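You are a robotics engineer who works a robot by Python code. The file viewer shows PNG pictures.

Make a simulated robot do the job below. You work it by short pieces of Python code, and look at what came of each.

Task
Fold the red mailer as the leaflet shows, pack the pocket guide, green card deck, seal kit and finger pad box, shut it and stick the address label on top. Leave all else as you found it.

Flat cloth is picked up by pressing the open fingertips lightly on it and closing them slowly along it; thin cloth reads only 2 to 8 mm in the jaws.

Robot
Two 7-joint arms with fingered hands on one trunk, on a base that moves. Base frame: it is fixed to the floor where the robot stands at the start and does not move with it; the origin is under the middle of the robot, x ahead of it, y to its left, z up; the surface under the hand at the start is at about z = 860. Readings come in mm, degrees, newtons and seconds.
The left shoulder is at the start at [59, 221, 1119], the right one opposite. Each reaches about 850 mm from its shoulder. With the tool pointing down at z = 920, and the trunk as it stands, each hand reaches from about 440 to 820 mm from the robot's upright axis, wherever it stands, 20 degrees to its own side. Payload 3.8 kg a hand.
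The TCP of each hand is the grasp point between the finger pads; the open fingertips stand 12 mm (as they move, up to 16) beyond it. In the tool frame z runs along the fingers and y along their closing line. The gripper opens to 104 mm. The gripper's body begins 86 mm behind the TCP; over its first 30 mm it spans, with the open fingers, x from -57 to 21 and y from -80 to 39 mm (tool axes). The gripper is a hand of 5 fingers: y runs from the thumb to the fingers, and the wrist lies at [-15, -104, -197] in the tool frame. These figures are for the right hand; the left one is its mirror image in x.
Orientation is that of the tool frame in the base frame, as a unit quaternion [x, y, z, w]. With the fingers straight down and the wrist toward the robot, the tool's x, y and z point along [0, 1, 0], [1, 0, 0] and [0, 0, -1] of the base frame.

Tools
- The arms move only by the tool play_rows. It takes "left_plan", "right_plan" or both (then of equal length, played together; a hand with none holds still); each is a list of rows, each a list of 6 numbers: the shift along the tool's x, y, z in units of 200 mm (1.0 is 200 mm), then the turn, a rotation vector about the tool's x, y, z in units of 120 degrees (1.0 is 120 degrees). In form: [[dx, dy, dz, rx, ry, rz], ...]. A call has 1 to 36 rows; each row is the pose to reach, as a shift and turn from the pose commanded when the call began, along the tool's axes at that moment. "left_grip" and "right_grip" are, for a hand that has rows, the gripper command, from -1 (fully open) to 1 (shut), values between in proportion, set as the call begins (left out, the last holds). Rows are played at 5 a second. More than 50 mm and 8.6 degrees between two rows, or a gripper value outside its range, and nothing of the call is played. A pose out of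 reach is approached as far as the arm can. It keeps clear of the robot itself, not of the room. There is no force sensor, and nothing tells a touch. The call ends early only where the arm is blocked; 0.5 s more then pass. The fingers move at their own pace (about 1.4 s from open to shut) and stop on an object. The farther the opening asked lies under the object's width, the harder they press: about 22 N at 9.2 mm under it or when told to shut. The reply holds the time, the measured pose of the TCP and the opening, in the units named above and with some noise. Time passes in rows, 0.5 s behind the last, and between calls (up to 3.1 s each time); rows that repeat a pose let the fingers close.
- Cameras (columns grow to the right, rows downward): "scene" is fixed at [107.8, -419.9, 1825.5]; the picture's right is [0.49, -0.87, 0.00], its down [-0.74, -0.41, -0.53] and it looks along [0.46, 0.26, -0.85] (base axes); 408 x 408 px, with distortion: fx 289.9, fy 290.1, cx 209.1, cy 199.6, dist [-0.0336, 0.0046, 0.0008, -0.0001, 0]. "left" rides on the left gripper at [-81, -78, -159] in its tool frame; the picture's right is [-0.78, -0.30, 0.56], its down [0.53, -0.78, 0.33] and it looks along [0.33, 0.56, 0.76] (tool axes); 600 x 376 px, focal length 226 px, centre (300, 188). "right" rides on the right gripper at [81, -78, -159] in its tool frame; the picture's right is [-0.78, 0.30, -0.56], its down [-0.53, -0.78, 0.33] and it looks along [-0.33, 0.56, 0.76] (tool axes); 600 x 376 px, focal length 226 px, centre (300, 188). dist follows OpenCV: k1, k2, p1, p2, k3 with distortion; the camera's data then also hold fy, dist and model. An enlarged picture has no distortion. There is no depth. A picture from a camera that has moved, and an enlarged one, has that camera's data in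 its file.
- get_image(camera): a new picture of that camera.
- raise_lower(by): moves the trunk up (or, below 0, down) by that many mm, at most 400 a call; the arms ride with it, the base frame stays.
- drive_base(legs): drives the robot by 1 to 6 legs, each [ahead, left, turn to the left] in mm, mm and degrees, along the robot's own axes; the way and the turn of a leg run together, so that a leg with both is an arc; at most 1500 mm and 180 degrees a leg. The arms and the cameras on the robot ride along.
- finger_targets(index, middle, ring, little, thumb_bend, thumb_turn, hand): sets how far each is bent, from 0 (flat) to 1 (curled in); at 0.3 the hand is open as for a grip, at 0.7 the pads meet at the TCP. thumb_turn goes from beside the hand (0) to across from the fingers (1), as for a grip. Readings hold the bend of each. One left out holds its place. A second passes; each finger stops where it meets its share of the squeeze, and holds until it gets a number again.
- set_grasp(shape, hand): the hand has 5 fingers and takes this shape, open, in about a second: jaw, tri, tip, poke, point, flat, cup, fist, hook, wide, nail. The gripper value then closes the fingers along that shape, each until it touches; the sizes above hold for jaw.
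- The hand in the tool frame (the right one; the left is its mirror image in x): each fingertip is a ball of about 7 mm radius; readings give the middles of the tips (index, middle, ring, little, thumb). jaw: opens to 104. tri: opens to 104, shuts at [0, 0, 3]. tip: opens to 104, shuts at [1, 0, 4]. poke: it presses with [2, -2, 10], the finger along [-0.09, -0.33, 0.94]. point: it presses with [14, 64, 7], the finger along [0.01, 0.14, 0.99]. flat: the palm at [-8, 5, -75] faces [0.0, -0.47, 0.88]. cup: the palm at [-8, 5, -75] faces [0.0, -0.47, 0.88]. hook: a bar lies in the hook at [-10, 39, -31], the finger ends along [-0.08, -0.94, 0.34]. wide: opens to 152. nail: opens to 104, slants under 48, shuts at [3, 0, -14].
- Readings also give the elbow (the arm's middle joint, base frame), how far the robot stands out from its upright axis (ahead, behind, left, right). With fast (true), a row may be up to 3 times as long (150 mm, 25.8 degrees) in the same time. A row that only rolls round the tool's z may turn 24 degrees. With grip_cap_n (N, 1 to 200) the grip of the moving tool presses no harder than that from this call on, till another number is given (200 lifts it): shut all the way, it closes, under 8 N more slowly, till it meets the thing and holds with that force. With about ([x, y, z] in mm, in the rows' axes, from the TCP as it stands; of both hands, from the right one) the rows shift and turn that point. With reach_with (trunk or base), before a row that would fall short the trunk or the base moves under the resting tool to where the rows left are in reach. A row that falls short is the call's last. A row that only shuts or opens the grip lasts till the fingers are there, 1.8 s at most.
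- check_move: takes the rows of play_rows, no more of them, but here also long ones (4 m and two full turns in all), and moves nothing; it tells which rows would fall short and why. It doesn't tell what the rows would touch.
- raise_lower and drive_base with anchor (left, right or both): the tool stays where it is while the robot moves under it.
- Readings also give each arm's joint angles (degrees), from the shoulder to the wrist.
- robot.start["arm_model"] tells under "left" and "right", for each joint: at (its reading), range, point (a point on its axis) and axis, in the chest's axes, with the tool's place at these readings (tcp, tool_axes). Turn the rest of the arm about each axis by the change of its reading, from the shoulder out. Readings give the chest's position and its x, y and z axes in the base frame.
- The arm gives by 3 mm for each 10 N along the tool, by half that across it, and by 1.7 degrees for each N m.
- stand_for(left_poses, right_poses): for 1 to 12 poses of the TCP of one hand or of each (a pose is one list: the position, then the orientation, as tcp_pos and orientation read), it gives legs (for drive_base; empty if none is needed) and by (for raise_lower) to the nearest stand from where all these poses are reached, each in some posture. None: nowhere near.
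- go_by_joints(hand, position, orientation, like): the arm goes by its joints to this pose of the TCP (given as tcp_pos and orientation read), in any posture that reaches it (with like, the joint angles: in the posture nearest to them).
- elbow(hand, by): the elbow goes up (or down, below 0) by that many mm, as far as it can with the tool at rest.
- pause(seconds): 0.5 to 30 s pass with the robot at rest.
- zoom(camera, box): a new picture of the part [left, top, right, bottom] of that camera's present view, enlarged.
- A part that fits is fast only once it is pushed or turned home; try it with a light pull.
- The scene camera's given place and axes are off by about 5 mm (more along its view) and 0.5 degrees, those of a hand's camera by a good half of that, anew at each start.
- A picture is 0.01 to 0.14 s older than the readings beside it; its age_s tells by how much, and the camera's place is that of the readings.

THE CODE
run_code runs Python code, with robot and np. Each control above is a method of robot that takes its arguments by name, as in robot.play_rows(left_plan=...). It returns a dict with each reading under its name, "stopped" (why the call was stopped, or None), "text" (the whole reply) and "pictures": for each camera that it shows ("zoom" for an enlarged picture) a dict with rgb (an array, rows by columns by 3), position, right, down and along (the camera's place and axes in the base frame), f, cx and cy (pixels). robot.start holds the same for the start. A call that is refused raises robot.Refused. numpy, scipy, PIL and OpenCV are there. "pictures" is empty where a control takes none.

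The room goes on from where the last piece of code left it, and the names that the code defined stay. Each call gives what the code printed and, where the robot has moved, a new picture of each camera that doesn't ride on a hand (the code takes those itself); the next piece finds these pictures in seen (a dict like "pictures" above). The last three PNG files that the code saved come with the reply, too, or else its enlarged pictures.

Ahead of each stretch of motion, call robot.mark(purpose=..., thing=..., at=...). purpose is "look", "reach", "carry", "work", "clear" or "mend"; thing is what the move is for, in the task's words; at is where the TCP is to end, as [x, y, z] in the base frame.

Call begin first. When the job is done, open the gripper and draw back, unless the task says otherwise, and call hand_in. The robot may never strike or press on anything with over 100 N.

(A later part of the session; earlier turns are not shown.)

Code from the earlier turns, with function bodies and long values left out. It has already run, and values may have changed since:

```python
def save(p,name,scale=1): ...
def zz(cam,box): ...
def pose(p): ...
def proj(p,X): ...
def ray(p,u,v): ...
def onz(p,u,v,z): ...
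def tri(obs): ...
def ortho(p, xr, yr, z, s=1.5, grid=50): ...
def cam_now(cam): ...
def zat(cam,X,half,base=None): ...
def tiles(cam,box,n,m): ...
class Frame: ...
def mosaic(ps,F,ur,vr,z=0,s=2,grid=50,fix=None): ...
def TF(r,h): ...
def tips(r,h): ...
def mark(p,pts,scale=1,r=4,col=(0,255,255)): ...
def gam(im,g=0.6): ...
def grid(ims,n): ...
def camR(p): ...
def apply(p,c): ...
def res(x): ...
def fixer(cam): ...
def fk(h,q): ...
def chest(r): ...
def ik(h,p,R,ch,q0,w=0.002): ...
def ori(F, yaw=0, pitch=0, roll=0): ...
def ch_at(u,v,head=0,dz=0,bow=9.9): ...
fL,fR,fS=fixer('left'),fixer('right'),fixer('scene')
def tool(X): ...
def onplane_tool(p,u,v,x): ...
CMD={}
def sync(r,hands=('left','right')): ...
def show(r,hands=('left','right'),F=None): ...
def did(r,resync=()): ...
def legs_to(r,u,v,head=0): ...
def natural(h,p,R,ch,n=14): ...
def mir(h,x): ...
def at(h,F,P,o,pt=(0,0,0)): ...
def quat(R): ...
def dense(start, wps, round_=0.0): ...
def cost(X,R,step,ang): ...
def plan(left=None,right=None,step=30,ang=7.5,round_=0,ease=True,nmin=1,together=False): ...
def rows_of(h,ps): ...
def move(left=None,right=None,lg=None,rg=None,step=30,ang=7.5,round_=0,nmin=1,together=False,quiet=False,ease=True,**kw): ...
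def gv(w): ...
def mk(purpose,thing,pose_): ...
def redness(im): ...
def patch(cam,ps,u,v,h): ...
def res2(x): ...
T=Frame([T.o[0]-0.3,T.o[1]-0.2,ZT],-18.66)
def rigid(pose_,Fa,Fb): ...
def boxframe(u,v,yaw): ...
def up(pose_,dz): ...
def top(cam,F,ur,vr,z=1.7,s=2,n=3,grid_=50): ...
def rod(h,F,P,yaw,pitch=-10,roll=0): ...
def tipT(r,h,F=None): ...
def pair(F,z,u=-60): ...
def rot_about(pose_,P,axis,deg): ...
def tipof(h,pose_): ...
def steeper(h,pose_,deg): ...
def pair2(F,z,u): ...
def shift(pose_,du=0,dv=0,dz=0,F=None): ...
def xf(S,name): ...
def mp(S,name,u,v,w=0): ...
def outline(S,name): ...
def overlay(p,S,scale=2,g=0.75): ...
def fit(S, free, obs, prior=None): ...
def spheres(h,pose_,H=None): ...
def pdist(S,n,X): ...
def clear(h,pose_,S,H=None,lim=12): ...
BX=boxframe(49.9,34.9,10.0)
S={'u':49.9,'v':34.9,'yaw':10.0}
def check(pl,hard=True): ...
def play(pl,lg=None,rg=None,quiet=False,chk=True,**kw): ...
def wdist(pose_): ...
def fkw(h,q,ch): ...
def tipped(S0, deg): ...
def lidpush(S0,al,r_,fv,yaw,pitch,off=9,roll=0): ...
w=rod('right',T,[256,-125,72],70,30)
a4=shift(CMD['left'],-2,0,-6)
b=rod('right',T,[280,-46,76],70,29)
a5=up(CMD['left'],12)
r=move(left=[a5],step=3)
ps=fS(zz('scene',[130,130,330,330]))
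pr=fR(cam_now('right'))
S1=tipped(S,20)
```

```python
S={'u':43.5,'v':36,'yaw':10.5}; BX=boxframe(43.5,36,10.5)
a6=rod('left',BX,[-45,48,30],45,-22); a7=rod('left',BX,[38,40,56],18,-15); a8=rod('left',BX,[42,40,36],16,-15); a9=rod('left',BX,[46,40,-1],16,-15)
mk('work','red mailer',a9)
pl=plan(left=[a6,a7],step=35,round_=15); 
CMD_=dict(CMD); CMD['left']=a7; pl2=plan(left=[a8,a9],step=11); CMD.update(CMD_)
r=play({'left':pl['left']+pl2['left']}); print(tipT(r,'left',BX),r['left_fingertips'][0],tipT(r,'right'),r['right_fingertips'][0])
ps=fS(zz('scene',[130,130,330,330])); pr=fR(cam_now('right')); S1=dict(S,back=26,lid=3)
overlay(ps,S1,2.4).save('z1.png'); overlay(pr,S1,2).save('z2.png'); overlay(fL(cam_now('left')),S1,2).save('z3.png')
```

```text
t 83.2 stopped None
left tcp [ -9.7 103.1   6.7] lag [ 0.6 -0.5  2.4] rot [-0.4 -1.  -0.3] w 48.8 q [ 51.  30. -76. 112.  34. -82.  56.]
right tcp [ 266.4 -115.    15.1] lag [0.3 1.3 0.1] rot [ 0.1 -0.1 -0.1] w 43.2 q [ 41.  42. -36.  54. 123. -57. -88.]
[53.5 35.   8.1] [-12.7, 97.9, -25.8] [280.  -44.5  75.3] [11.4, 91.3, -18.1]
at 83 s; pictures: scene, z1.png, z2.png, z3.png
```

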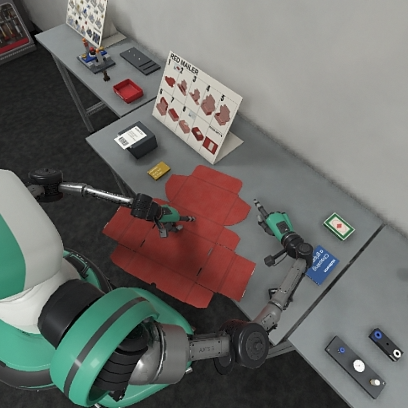

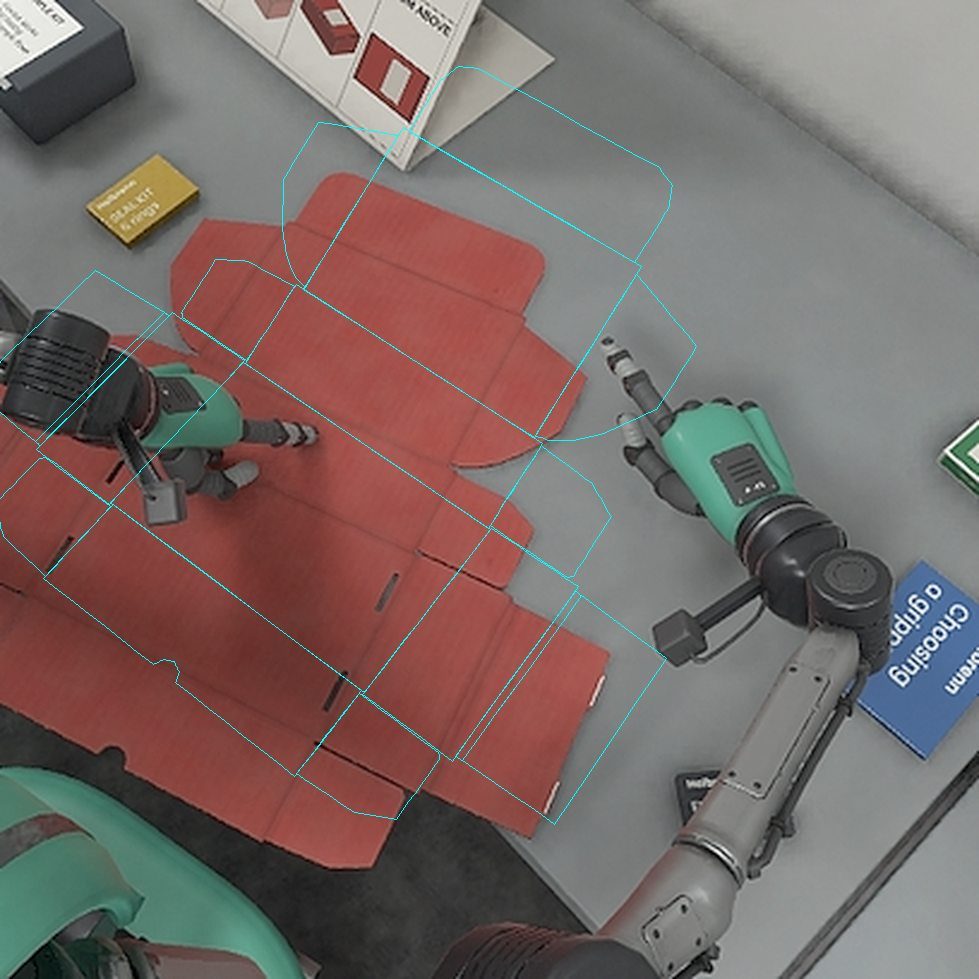

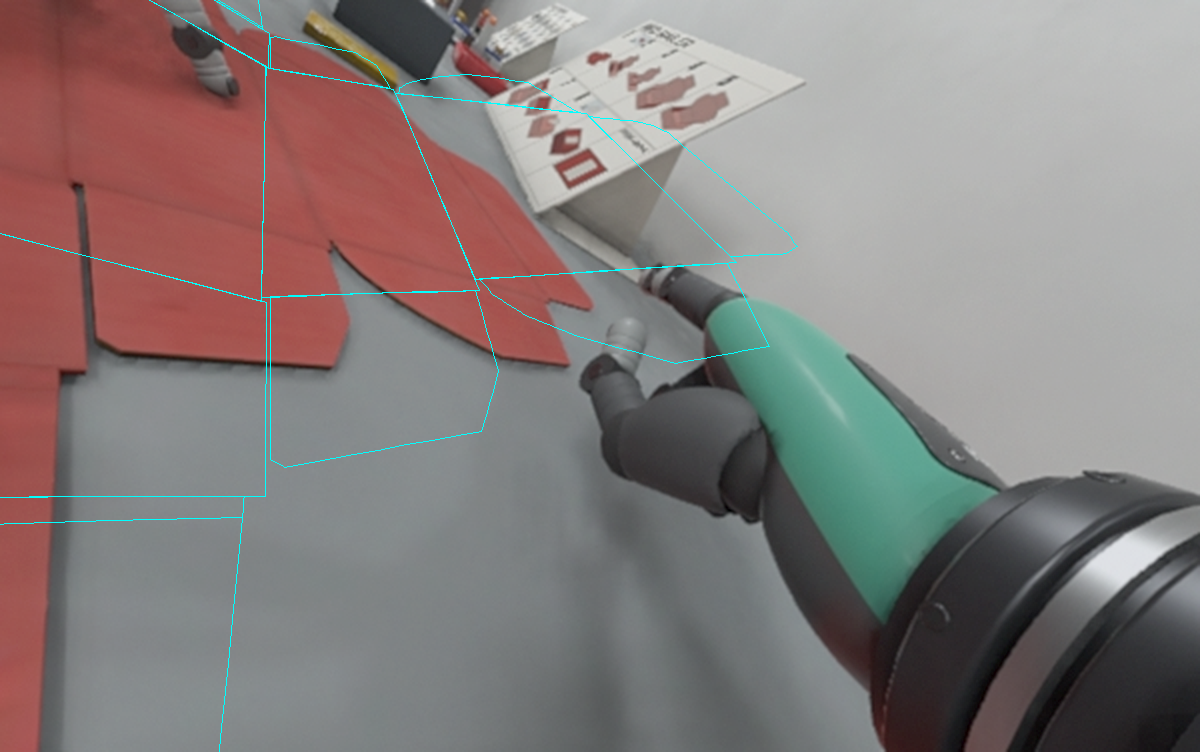

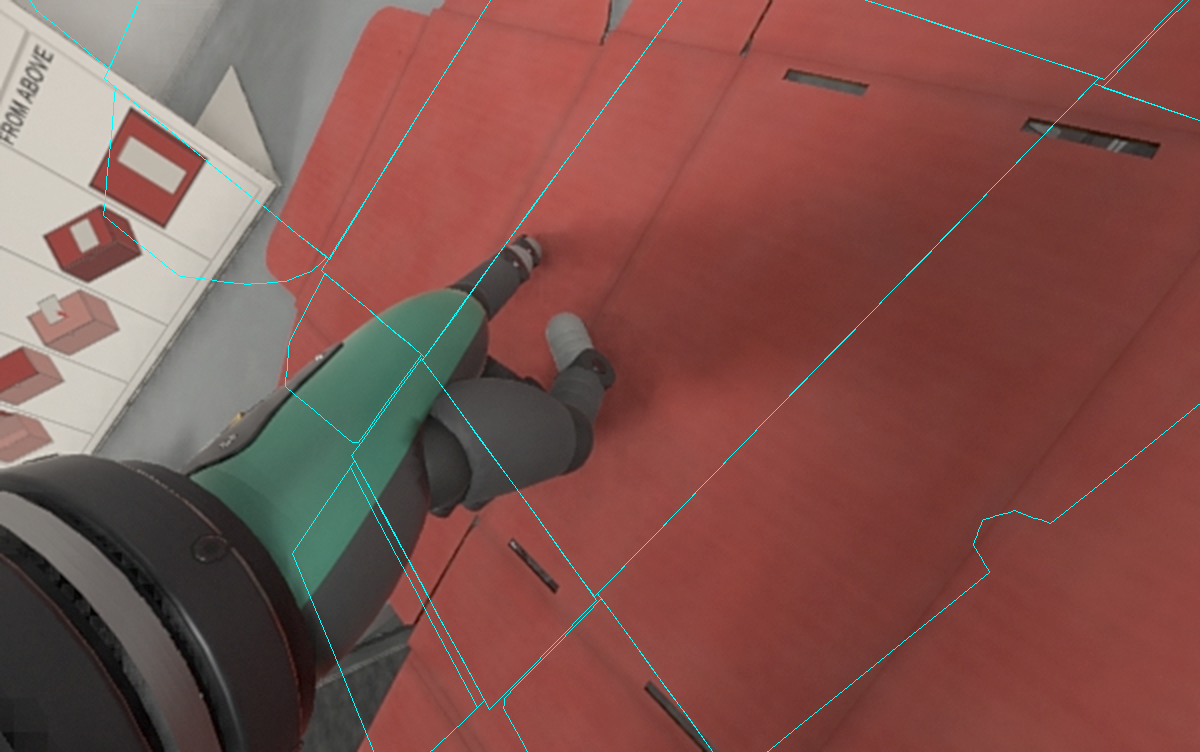

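```python
top('scene',T,(-260,400),(-330,430),s=1.7).save('z1.png')
save(zz('scene',[60,140,280,360]),'z2.png',2.4)
```

```text
at 83 s; pictures: z1.png, z2.png
```

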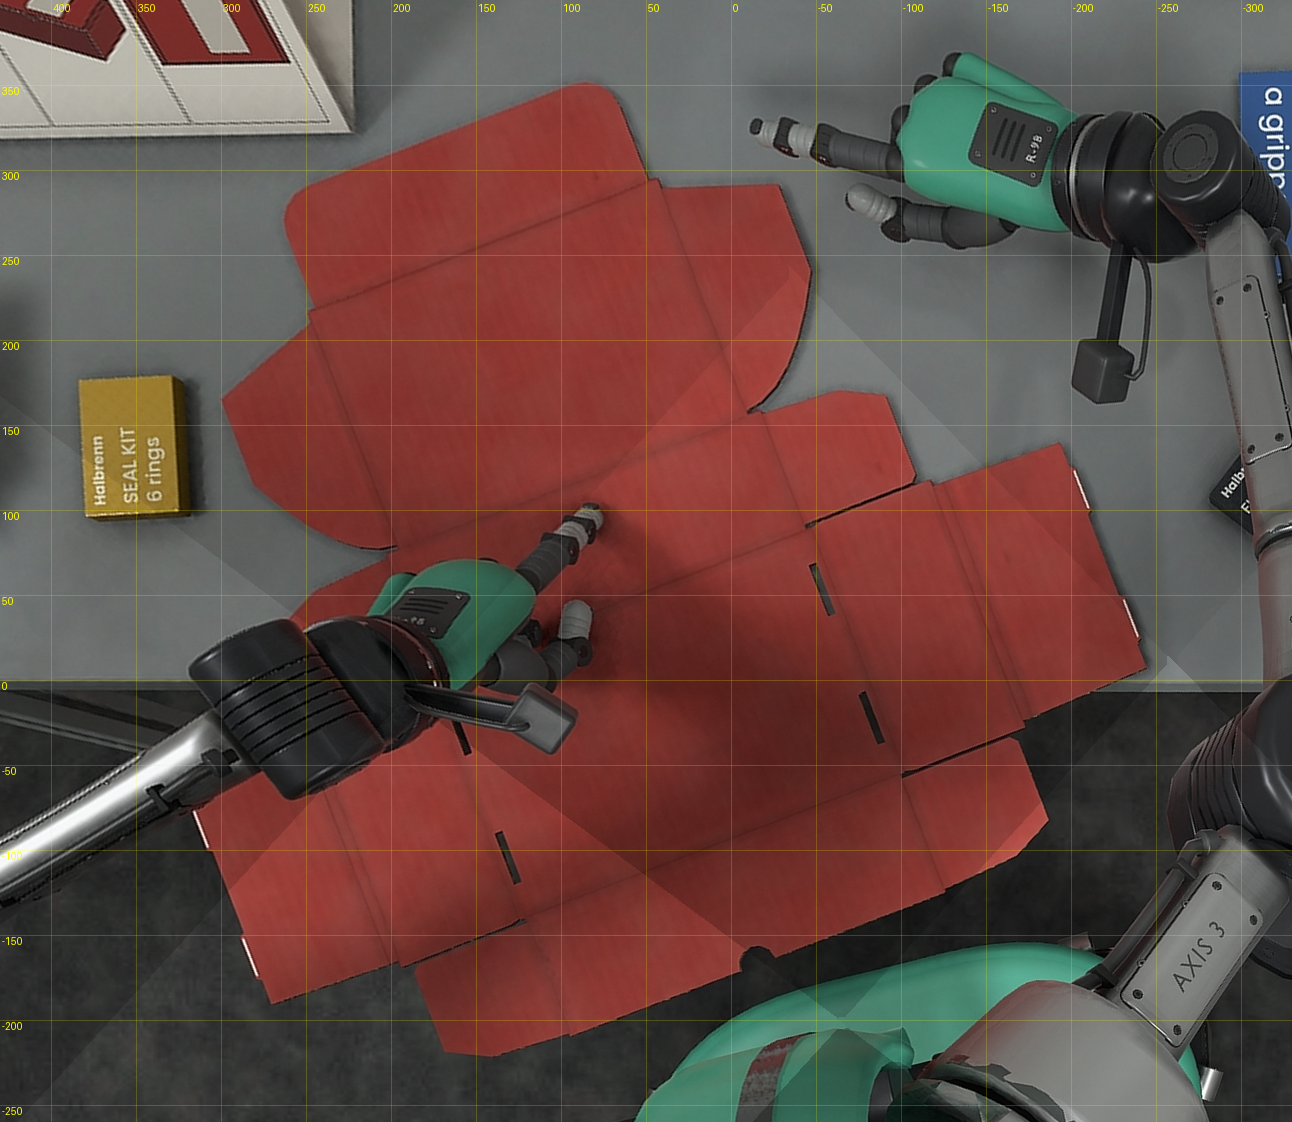

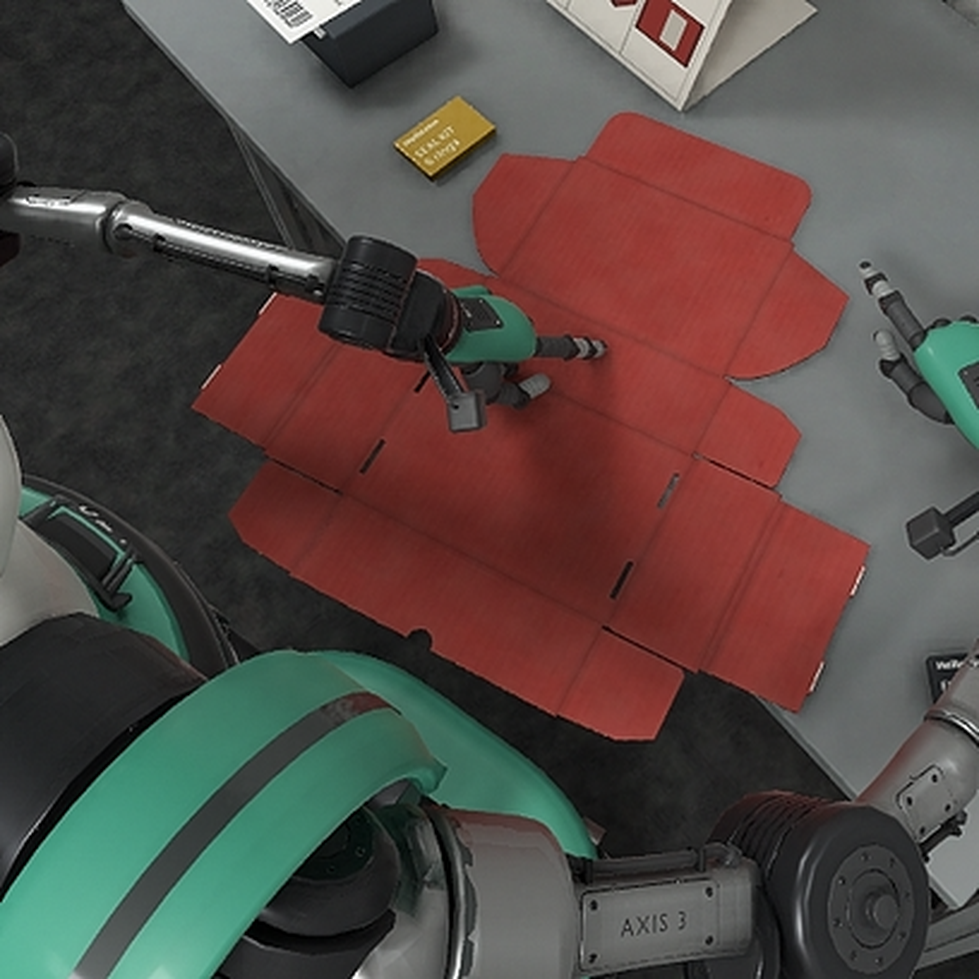

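```python
S={'u':-25.6,'v':38.8,'yaw':21.0}; BX=boxframe(-25.6,38.8,21)
XP=np.array([10.6,80,-28.5])
def rodx(h,F,P,yaw,pitch,pt=XP):
    s=-1 if h=='left' else 1
    return at(h,F,P,(yaw*s,pitch,0),pt)
for yl,pt_ in ((80,-33),(65,-33),(95,-30)):
    a1=rodx('left',BX,[0,150,70],(yl+20)/2,-25); a2=rodx('left',BX,[-100,212,45],yl,pt_); a3=rodx('left',BX,[-100,212,1],yl,pt_)
    print(yl,check(plan(left=[up(CMD['left'],25),a1,a2,a3],round_=20),hard=False),clear('left',a3,S,lim=20),T.l(spheres('left',a3)[0][[36,37]]).round())
b1=rodx('right',BX,[60,-225,75],45,0); b2=rodx('right',BX,[-100,-212,45],35,-33); b3=rodx('right',BX,[-100,-212,1],35,-33)
print(check(plan(right=[b1,b2,b3],round_=20),hard=False),clear('right',b3,S,lim=20),T.l(spheres('right',b3)[0][[36,37]]).round())
```

```text
check: left hand would fall short: row 10, 11, 12, 13, 14 (row 10: joint 4 at its end (1 is at the shoulder); short by 11.0 mm and 3.0 degrees; the last pose is in reach with the trunk moved by 50.0 mm; with reach_with the robot looks for a place from which the rows are in reach)
left fingertips at the last pose, as now bent (base frame): [[285.0, 70.0, 851.0], [291.0, 148.0, 932.0], [306.0, 151.0, 939.0], [317.0, 151.0, 942.0], [266.0, 119.0, 891.0]]
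80 False {'earFL': (12.3, 1), 'sideL': (16.4, 1), 'spineL': (17.8, 1), 'innerL': (16.8, 1)} [[-205.  268.  243.]
 [-290.  216.  205.]]
check: left hand would fall short: row 9, 10, 11, 12, 13, 14 (row 9: joint 4 at its end (1 is at the shoulder); short by 5.0 mm and 1.0 degrees; the last pose is in reach with the trunk moved by 50.0 mm; with reach_with the robot looks for a place from which the rows are in reach)
left fingertips at the last pose, as now bent (base frame): [[289.0, 71.0, 851.0], [275.0, 148.0, 932.0], [289.0, 155.0, 939.0], [300.0, 158.0, 942.0], [259.0, 114.0, 891.0]]
65 False {'earFL': (12.3, 1), 'sideL': (16.3, 1), 'spineL': (17.7, 1), 'innerL': (16.6, 1)} [[-222.  263.  243.]
 [-290.  191.  205.]]
check: left hand would fall short: row 13 (row 13: joint 4 at its end (1 is at the shoulder); short by 13.0 mm and 6.0 degrees; another posture of the arm reaches the last pose; with reach_with the robot looks for a place from which the rows are in reach)
left fingertips at the last pose, as now bent (base frame): [[280.0, 70.0, 852.0], [307.0, 148.0, 929.0], [322.0, 147.0, 936.0], [333.0, 144.0, 939.0], [275.0, 124.0, 889.0]]
95 False {'earFL': (12.1, 1), 'sideL': (16.5, 1), 'spineL': (18.0, 1), 'innerL': (17.0, 1)} [[-191.  280.  239.]
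 [-285.  250.  202.]]
True {'earFR': (12.6, 1), 'sideR': (16.1, 1), 'spineR': (17.4, 1), 'innerR': (16.2, 1)} [[ -57. -261.  243.]
 [-138. -205.  205.]]
at 83 s; pictures: scene
```

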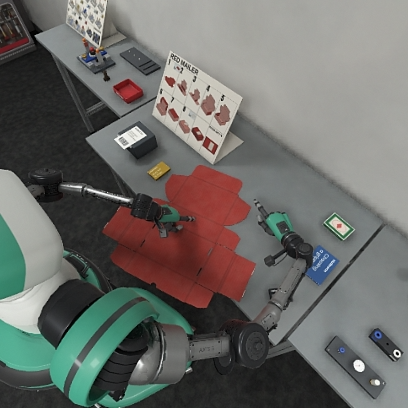

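```python
def cage(F,yl,yr,d=0): return rodx('left',F,[-87-d,198.5+d,1],yl,-24), rodx('right',F,[-87-d,-198.5-d,1],yr,-30)
for yl in (100,110):
    a1=rodx('left',BX,[0,170,70],70,-20); a2=rodx('left',BX,[-95,212,45],yl,-24); a3=rodx('left',BX,[-100,212,1],yl,-24)
    print(yl,check(plan(left=[up(CMD['left'],25),a1,a2,a3],round_=20),hard=False),clear('left',a3,S,lim=20),T.l(spheres('left',a3)[0][[36,37]]).round())
```

```text
100 True {'earFL': (11.9, 1), 'sideL': (16.5, 1), 'spineL': (18.1, 1), 'innerL': (13.2, 6)} [[-189.  303.  230.]
 [-285.  278.  193.]]
110 True {'earFL': (11.9, 1), 'sideL': (16.7, 1), 'spineL': (18.3, 1), 'innerL': (13.2, 6)} [[-171.  301.  230.]
 [-270.  293.  193.]]
at 83 s; pictures: scene
```

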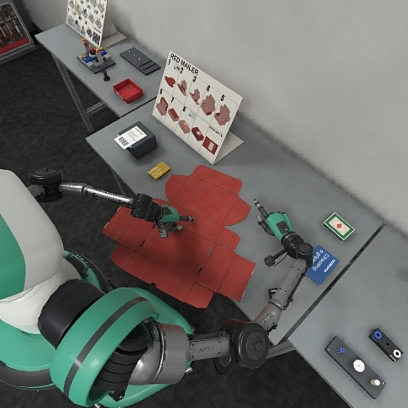

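```python
a1=rodx('left',BX,[0,170,70],70,-20); a2=rodx('left',BX,[-97,213,45],100,-24); a3=rodx('left',BX,[-100,214,3],100,-24)
b1=rodx('right',BX,[60,-215,80],45,0); b2=rodx('right',BX,[-97,-212,45],40,-30); b3=rodx('right',BX,[-100,-212,3],40,-30)
mk('mend','red mailer',a3)
r=move(left=[up(CMD['left'],25),a1,a2],right=[b1,b2],step=35,round_=20)
print(tipT(r,'left',BX),r['left_fingertips'][0],tipT(r,'right',BX),r['right_fingertips'][0])
ps=fS(zz('scene',[60,140,280,360])); overlay(ps,S,2.4).save('z1.png')
grid([overlay(fL(cam_now('left')),S,1.2),overlay(fR(cam_now('right')),S,1.2)],2).save('z2.png')
```

```text
t 86.3 stopped None
left tcp [-199.   289.1   49.9] lag [-0.8  1.1 -1.6] rot [-0.1 -0.1 -0.1] w 44.7 q [ 49.  83. -71. 143.  74. -68. -34.]
right tcp [ -71.7 -270.1   61.8] lag [-0.3  2.   1.5] rot [ 0.1 -0.1  0.1] w 43.1 q [ 15. 114. -44. 139.  85. -45.  -8.]
[-99.2 206.   31.8] [-10.9, 92.5, -21.1] [ -93.6 -206.4   32. ] [11.4, 91.3, -18.1]
at 86 s; pictures: scene, z1.png, z2.png
```

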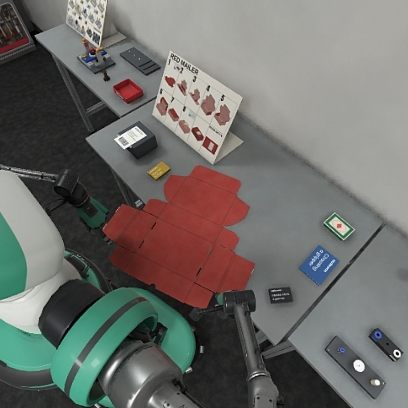

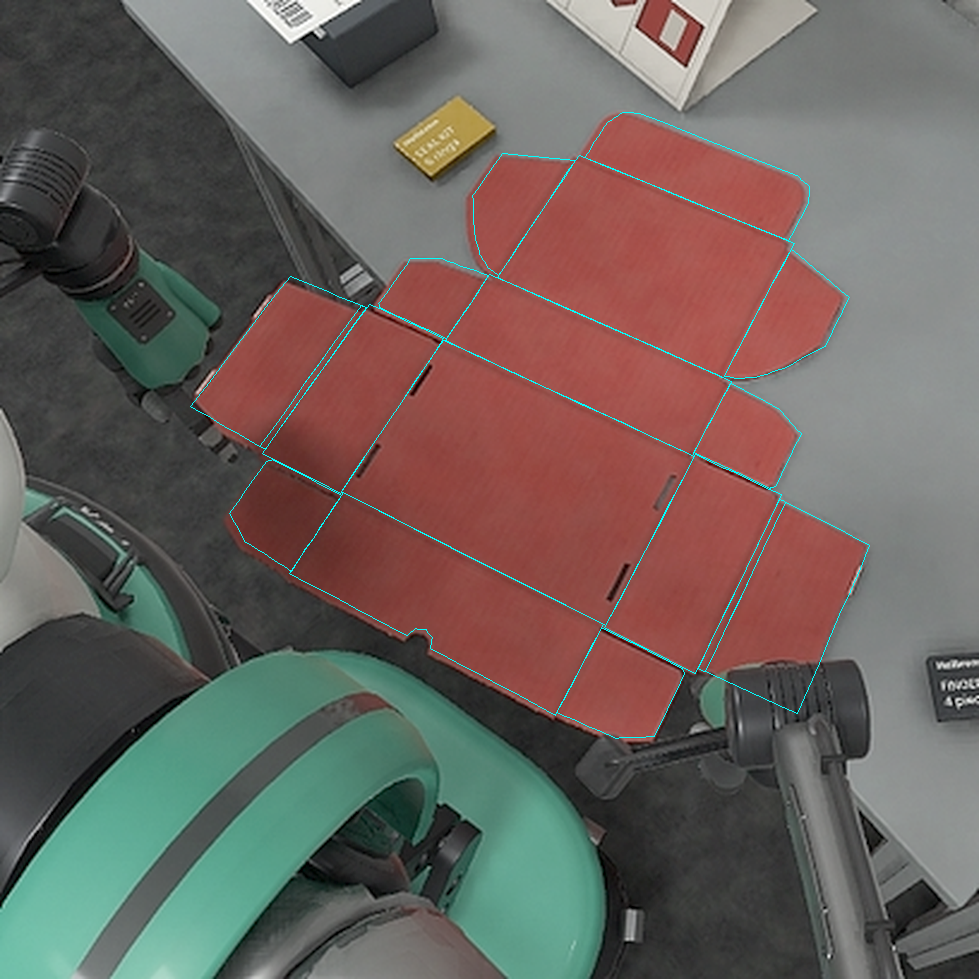

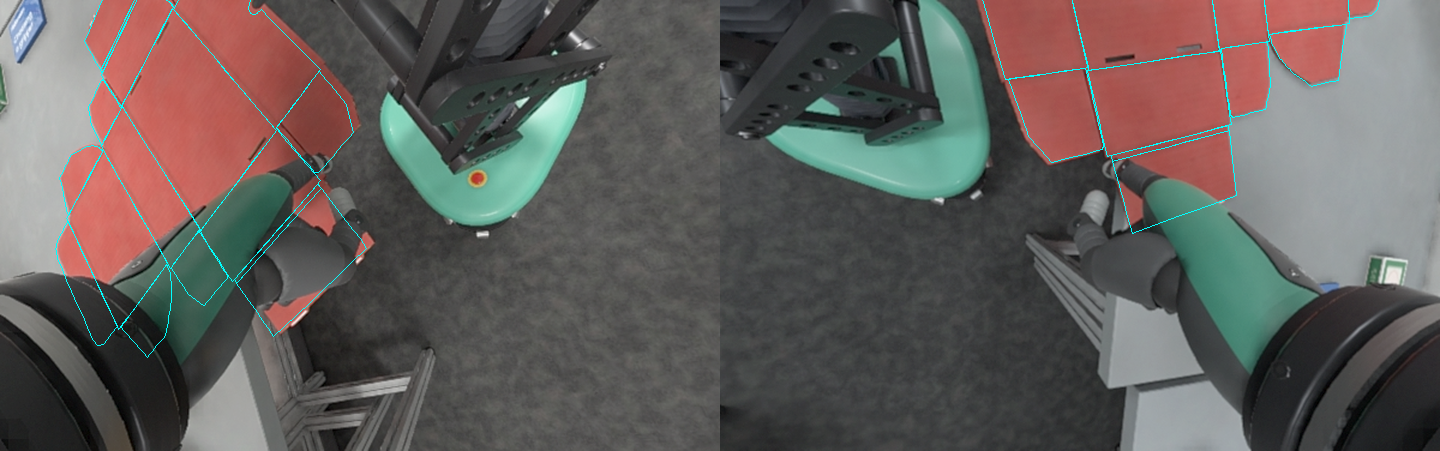

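```python
def steer(F,yl,z=3.5,d=0): return rod('left',F,[230,179.5+d,z],yl,-18), rodx('right',F,[-86.5-d,-198.5-d,-1],40,-30)
a1=rod('left',BX,[60,225,65],70,-20); a2,b2=steer(BX,52,22,10); a3,b3=steer(BX,52,3.5,8); a4,b4=steer(BX,52)
print(clear('left',a3,S),T.l(spheres('left',a3)[0][[0,12,14,17]]).round())
mk('mend','red mailer',a3)
r=move(left=[a1,up(a2,20),a2],right=[b2],step=35,round_=20,quiet=True)
Fs=[(boxframe(-12,26,13),44),(boxframe(12,19,5),33),(boxframe(42,20,0),26)]
W=[steer(F,y) for F,y in Fs]
CM0=dict(CMD); CMD['left'],CMD['right']=a4,b4
for w in W: print(T.l(tipof('left',w[0])).round(),T.l(tipof('right',w[1])).round())
CMD.update(CM0)
mk('carry','red mailer',W[1][0])
r=move(left=[a3,a4,W[0][0],W[1][0]],right=[b3,b4,W[0][1],W[1][1]],step=10,ang=3,round_=3,together=True)
print(tipT(r,'left'),r['left_fingertips'][0],tipT(r,'right'),r['right_fingertips'][0])
top('scene',T,(-200,450),(-380,400),s=1.7).save('z1.png')
```

```text
{'flapL': (4.1, 0), 'table': (-3.5, 0)} [[122. 296.   3.]
 [ 88. 378.  33.]
 [ 72. 388.  48.]
 [ 38. 336.  54.]]
[172. 253.   3.] [ -49. -182.  -15.]
[225. 218.   3.] [ -53. -182.  -15.]
[272. 199.   3.] [ -41. -175.  -15.]
t 93.2 stopped None
left tcp [148.  269.1  14.7] lag [-0.7 -2.1  1. ] rot [-0.5 -0.8 -0.3] w 47.9 q [ 65.  28. -70.  67.  67. -66.  -7.]
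right tcp [-108.5 -251.7   15. ] lag [-0.1  1.2  0.7] rot [-0.1 -0.   0.1] w 44.6 q [ 10. 108. -50. 142.  62. -44.  22.]
[231.4 219.4   9.2] [-4.2, 94.3, -23.2] [ -53.6 -178.7  -14. ] [12.7, 92.8, -20.2]
at 93 s; pictures: scene, z1.png
```

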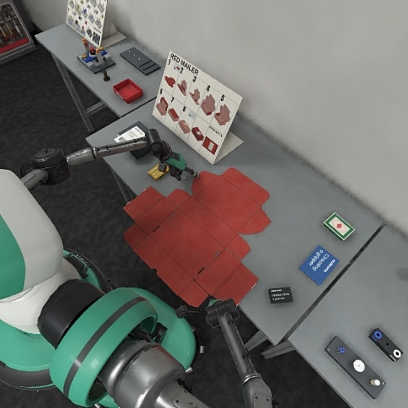

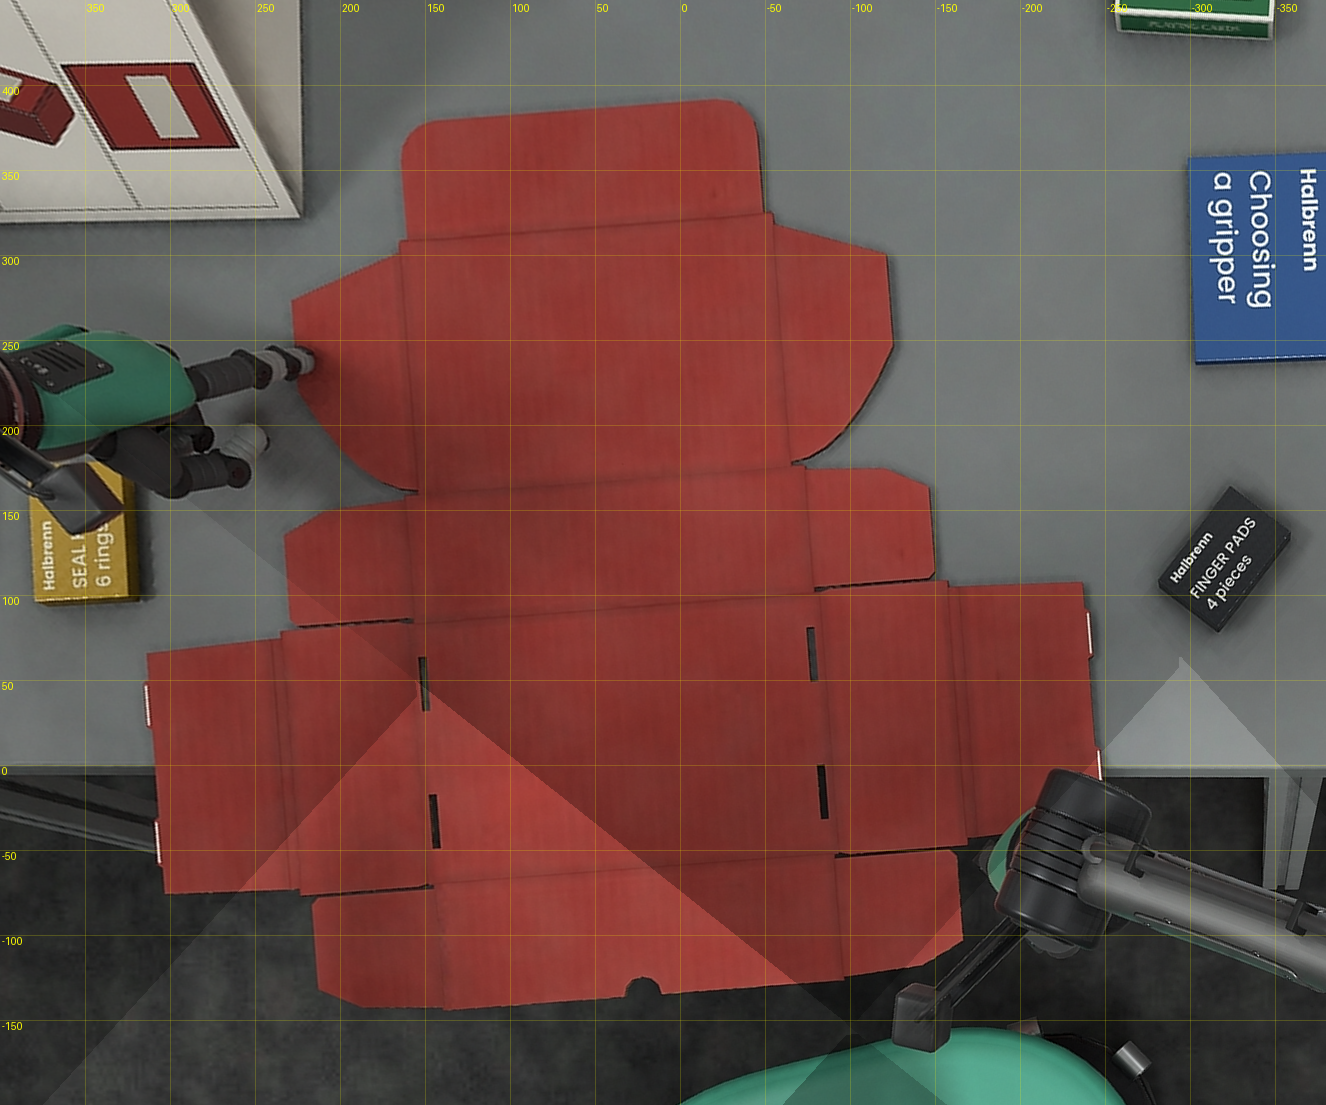

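```python
S={'u':16,'v':33.4,'yaw':4.35}; BX=boxframe(16,33.4,4.35)
a1=rodx('left',BX,[60,215,60],45,-22); a2=rodx('left',BX,[-97,212,42],62,-26); a3=rodx('left',BX,[-99,211,0],62,-26)
def cage(F,d=0): return rodx('left',F,[-86.5-d,198.5+d,-1],62,-26), rodx('right',F,[-86.5-d,-198.5-d,-1],40,-30)
mk('mend','red mailer',a3)
r=move(left=[up(CMD['left'],25),a1,a2,a3],step=35,round_=15,quiet=True)
a4,_=cage(BX); a5,b5=cage(boxframe(43,19,0)); b5=shift(b5,0,-2)
mk('carry','red mailer',a5)
r=move(left=[a4,a5],right=[shift(CMD['right'],0,-3),b5],step=8,ang=3,round_=3)
print(tipT(r,'left'),r['left_fingertips'][0],tipT(r,'right'),r['right_fingertips'][0])
top('scene',T,(-200,450),(-380,400),s=1.7).save('z1.png')
```

```text
t 98.6 stopped None
left tcp [-75.1 296.7   9.2] lag [-1.4 -0.3  0.7] rot [-0.1  0.4  0.3] w 47.0 q [ 54.  60. -74. 115.  70. -72. -22.]
right tcp [-100.5 -243.3   14.7] lag [0.2 0.  0.4] rot [ 0.1  0.1 -0.2] w 42.8 q [ 11. 105. -49. 141.  62. -48.  28.]
[-39.8 208.  -11.9] [-10.8, 94.5, -22.8] [ -39.4 -180.3  -14.8] [9.2, 90.3, -18.0]
at 99 s; pictures: scene, z1.png
```

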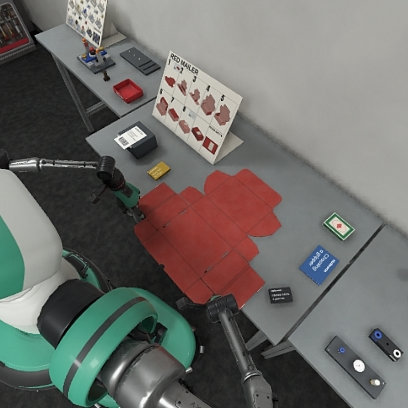

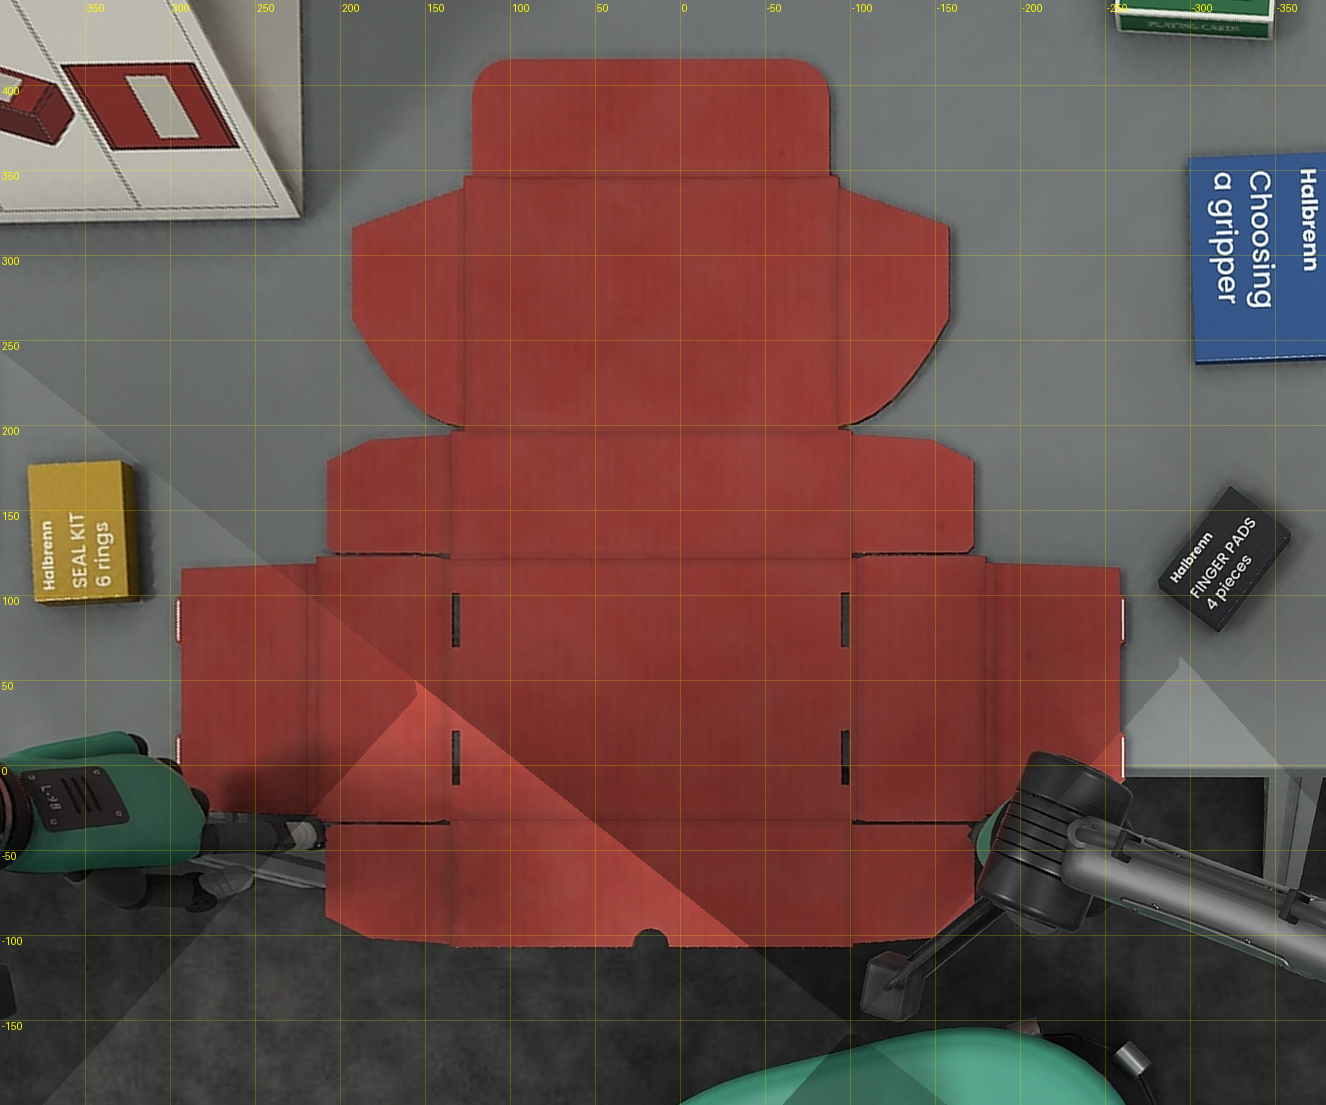

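```python
S={'u':44.9,'v':17.5,'yaw':0}; BX=boxframe(44.9,17.5,0)
a0=shift(CMD['left'],-6,6,55); b0=shift(CMD['right'],-8,-6,50)
a1=at('left',BX,[-27,35,60],(-14,0)); b1=rod('right',BX,[120,-215,60],65,-12); b2=rod('right',BX,[218,-203,20],72,-4)
mk('reach','red mailer',a1)
r=move(left=[a0],right=[b0],step=30,quiet=True)
r=move(left=[a1],right=[b1,b2],lg=gv(64),step=28,round_=25)
print(r['left_shape'],r['left_fingertips'],r['left_bend'],tipT(r,'right',BX),r['right_fingertips'][0])
```

```text
check: right hand would fall short: row 2, 3 (row 2: joint 4 at its end (1 is at the shoulder); short by 16.0 mm and 0.0 degrees; the last pose is in reach with the trunk moved by 50.0 mm; with reach_with the robot looks for a place from which the rows are in reach)
left fingertips at the last pose, as now bent (base frame): [[430.0, 52.0, 902.0], [438.0, 131.0, 978.0], [453.0, 133.0, 984.0], [464.0, 133.0, 988.0], [412.0, 98.0, 939.0]]
right fingertips at the last pose, as now bent (base frame): [[299.0, -325.0, 896.0], [246.0, -367.0, 978.0], [252.0, -379.0, 985.0], [258.0, -390.0, 988.0], [259.0, -328.0, 937.0]]
Traceback (most recent call last):
  File "code52", line 6, in <module>
    r=move(left=[a0],right=[b0],step=30,quiet=True)
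  File "code14", line 55, in move
    return play(plan(left,right,step,ang,round_,ease,nmin,together),lg,rg,quiet,**kw)
  File "code35", line 13, in play
    if chk and 'reach_with' not in kw: check(pl)
                                       ~~~~~^^^^
  File "code35", line 10, in check
    if hard: raise RuntimeError('out of reach')
             ^^^^^^^^^^^^^^^^^^^^^^^^^^^^^^^^^^
RuntimeError: out of reach
at 99 s; pictures: scene
```

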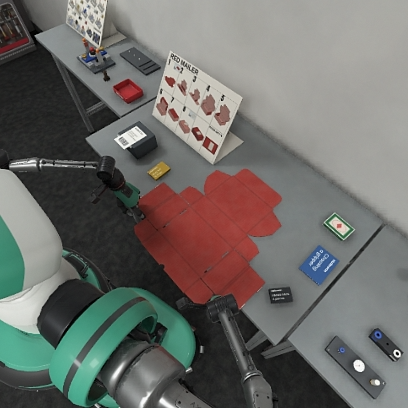

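```python
b0=rodx('right',BX,[-91,-228,48],66,-26)
r=move(left=[a0],right=[b0],step=25,quiet=True)
r=move(left=[a1],right=[b1,b2],lg=gv(64),step=28,round_=25)
print(r['left_shape'],r['left_fingertips'],r['left_bend'],tipT(r,'right',BX),r['right_fingertips'][0])
```

```text
t 103.2 stopped None
left tcp [17.9 52.6 61.4] lag [-0.   0.1  1.4] rot [-0.2 -0.  -0.1] w 62.3 q [ 52.  26. -75. 117.  25. -79.  54.]
right tcp [ 242.8 -275.7    8.4] lag [-1.9  1.2  1. ] rot [0.1 0.1 0.3] w 44.5 q [ 46.  50. -34.  52.  90. -75. -74.]
jaw [[-5.9, 39.0, 3.7], [11.3, 39.2, 3.7], [27.2, 40.0, 0.3], [42.1, 41.4, -12.8], [0.0, -39.8, 3.5]] [0.45, 0.45, 0.46, 0.46, 0.47, 0.99] [ 216.5 -200.    20.9] [10.8, 93.4, -18.9]
at 103 s; pictures: scene
```

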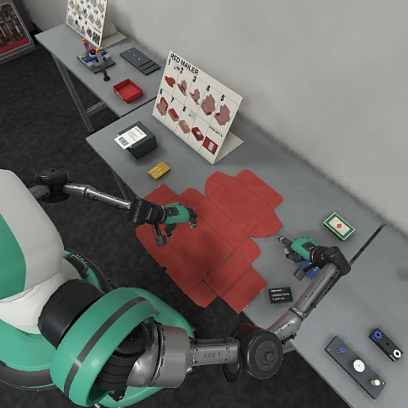

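```python
HOLD=at('left',BX,[-27,35,10.5],(-14,0))
mk('work','red mailer',HOLD)
r=move(left=[up(HOLD,9),HOLD],step=14,round_=0); print(T.l(tips(r,'left')).round(1))
EDGE=T.w([0,0,0]); VAX=T.R[:,1]
rock=lambda d: rot_about(HOLD,EDGE,VAX,-d)
mk('work','red mailer',rock(16))
r=move(left=[rock(d) for d in (4,8,12,16)],step=6,ang=3); print(T.l(tips(r,'left')).round(1))
S1=tipped(S,16); ps=fS(zz('scene',[130,130,330,330])); pr=fR(cam_now('right'))
overlay(ps,S1,2.4).save('z1.png'); overlay(pr,S1,2).save('z2.png')
```

```text
t 104.5 stopped None
left tcp [17.8 50.9 14.3] lag [-0.1 -1.6  3.8] rot [-0.3 -0.5 -0.2] w 62.1 q [ 49.  26. -79. 112.  20. -72.  55.]
right tcp [ 242.6 -276.2    9.1] lag [-2.2  0.7  1.7] rot [0.1 0.1 0.1] w 44.5 q [ 46.  50. -34.  52.  90. -75. -74.]
[[ 54.2  35.6  11. ]
 [ 57.6  52.4  10.9]
 [ 63.2  67.5  14.3]
 [ 68.1  81.7  27.4]
 [-20.8  60.7  10.4]]
t 106.4 stopped None
left tcp [11.7 50.7 19.5] lag [-2.7 -1.8  4.5] rot [-0.1  0.1 -0. ] w 60.9 q [ 43.  30. -83. 119.  -4. -69.  63.]
right tcp [ 242.2 -276.1    9.3] lag [-2.5  0.8  1.9] rot [0.1 0.  0.2] w 44.5 q [ 46.  50. -34.  52.  90. -75. -74.]
[[ 45.4  36.5  25.2]
 [ 50.9  52.3  26.8]
 [ 55.4  67.4  31.6]
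 [ 56.6  81.5  45.5]
 [-22.6  60.3   7. ]]
at 106 s; pictures: scene, z1.png, z2.png
```

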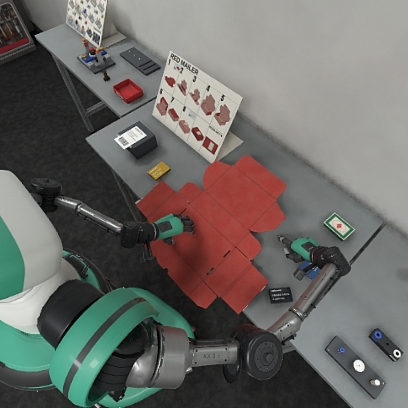

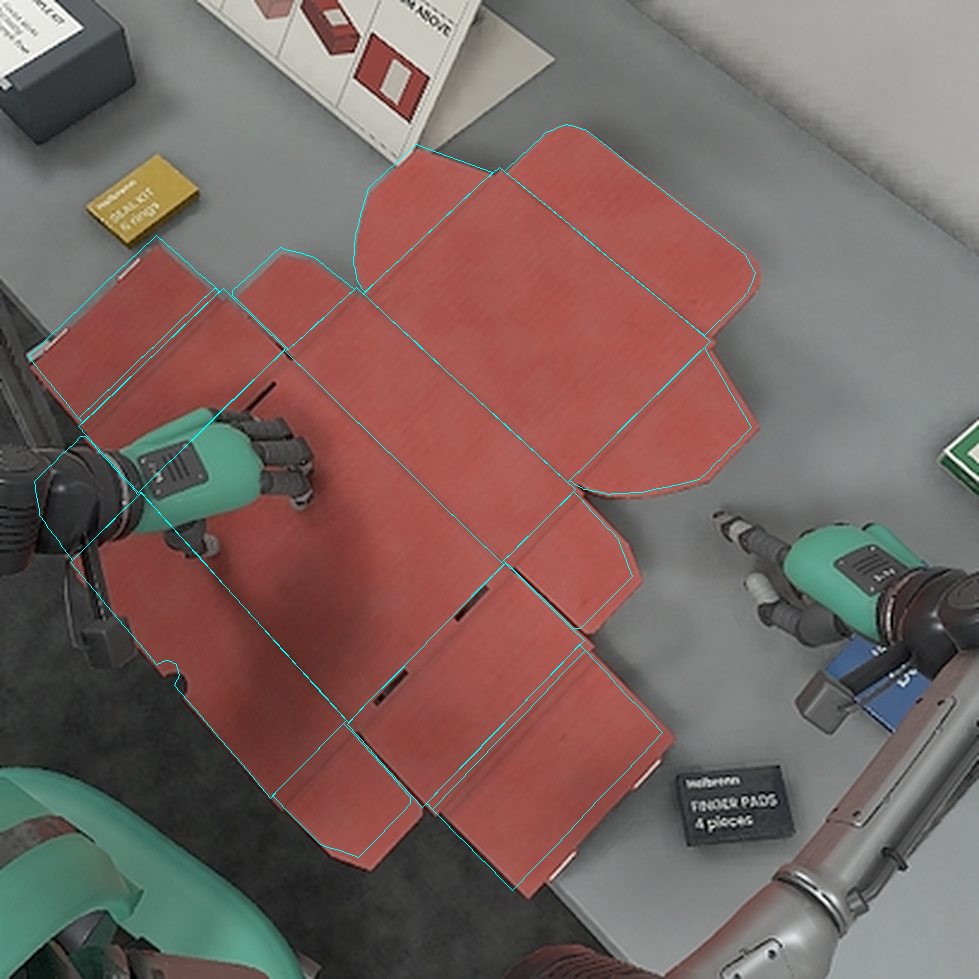

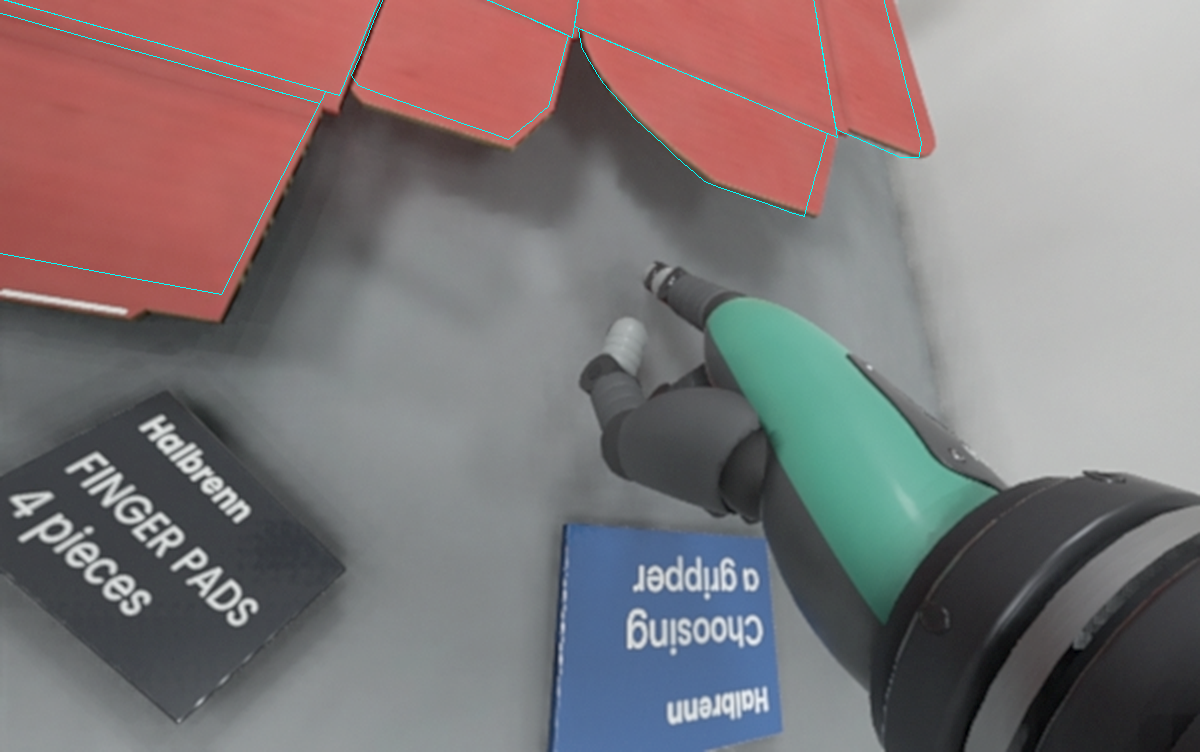

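```python
S={'u':44.9,'v':13.5,'yaw':0}; BX=boxframe(44.9,13.5,0)
b3=rod('right',BX,[232,-132,15],70,-1); print(clear('right',b3,tipped(S,16)),wdist(b3))
SW=[(20,160,-126,70,12),(30,160,-118,74,22),(42,160,-112,80,26),(55,160,-108,86,24)]
W=[lidpush(S,*s_)[0] for s_ in SW]
for s_,w in zip(SW,W): print(s_[0],T.l(tipof('right',w)).round(),round(wdist(w)),clear('right',w,dict(S,back=s_[0])))
mk('reach','red mailer',b3)
r=move(right=[b3],step=22,quiet=True)
mk('work','red mailer',W[-1])
r=move(left=[rock(d) for d in (12,8,4,0)],right=[W[0]],step=8,ang=3,quiet=True)
r=move(right=W[1:],step=16,ang=4,round_=10); print(T.l(tips(r,'left')).round(1),r['right_fingertips'][0])
S1=dict(S,back=55,lid=6); ps=fS(zz('scene',[130,130,330,330])); pr=fR(cam_now('right'))
overlay(ps,S1,2.4).save('z1.png'); overlay(pr,S1,2).save('z2.png'); overlay(fL(cam_now('left')),S1,2).save('z3.png')
```

```text
{'flapR': (1.4, 5), 'table': (8.0, 0)} 577.4000476384316
20 [ 275. -112.   47.] 576 {'lid': (10.2, 0), 'flapR': (-7.0, 1)}
30 [ 265. -105.   73.] 585 {'lid': (4.0, 0), 'flapR': (-8.3, 2)}
42 [247. -99. 102.] 588 {'lid': (1.3, 0), 'flapR': (-9.1, 3)}
55 [221. -95. 127.] 576 {'lid': (1.1, 0), 'flapR': (-8.5, 3)}
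t 111.9 stopped None
left tcp [17.3 52.1 14.1] lag [-0.6 -0.4  3.6] rot [ 0.  -0.8  0. ] w 62.2 q [ 49.  26. -79. 113.  19. -73.  56.]
right tcp [ 226.4 -170.7   73.8] lag [-0.4  0.3  1.3] rot [-0.1  0.2 -0.4] w 44.9 q [ 41.  45. -23.  56. 109. -82. -86.]
[[ 52.4  38.2  11. ]
 [ 57.3  52.8  11.6]
 [ 62.7  68.9  14.5]
 [ 67.4  83.   27.6]
 [-21.6  61.9  10.5]] [9.4, 92.9, -19.7]
at 112 s; pictures: scene, z1.png, z2.png, z3.png
```

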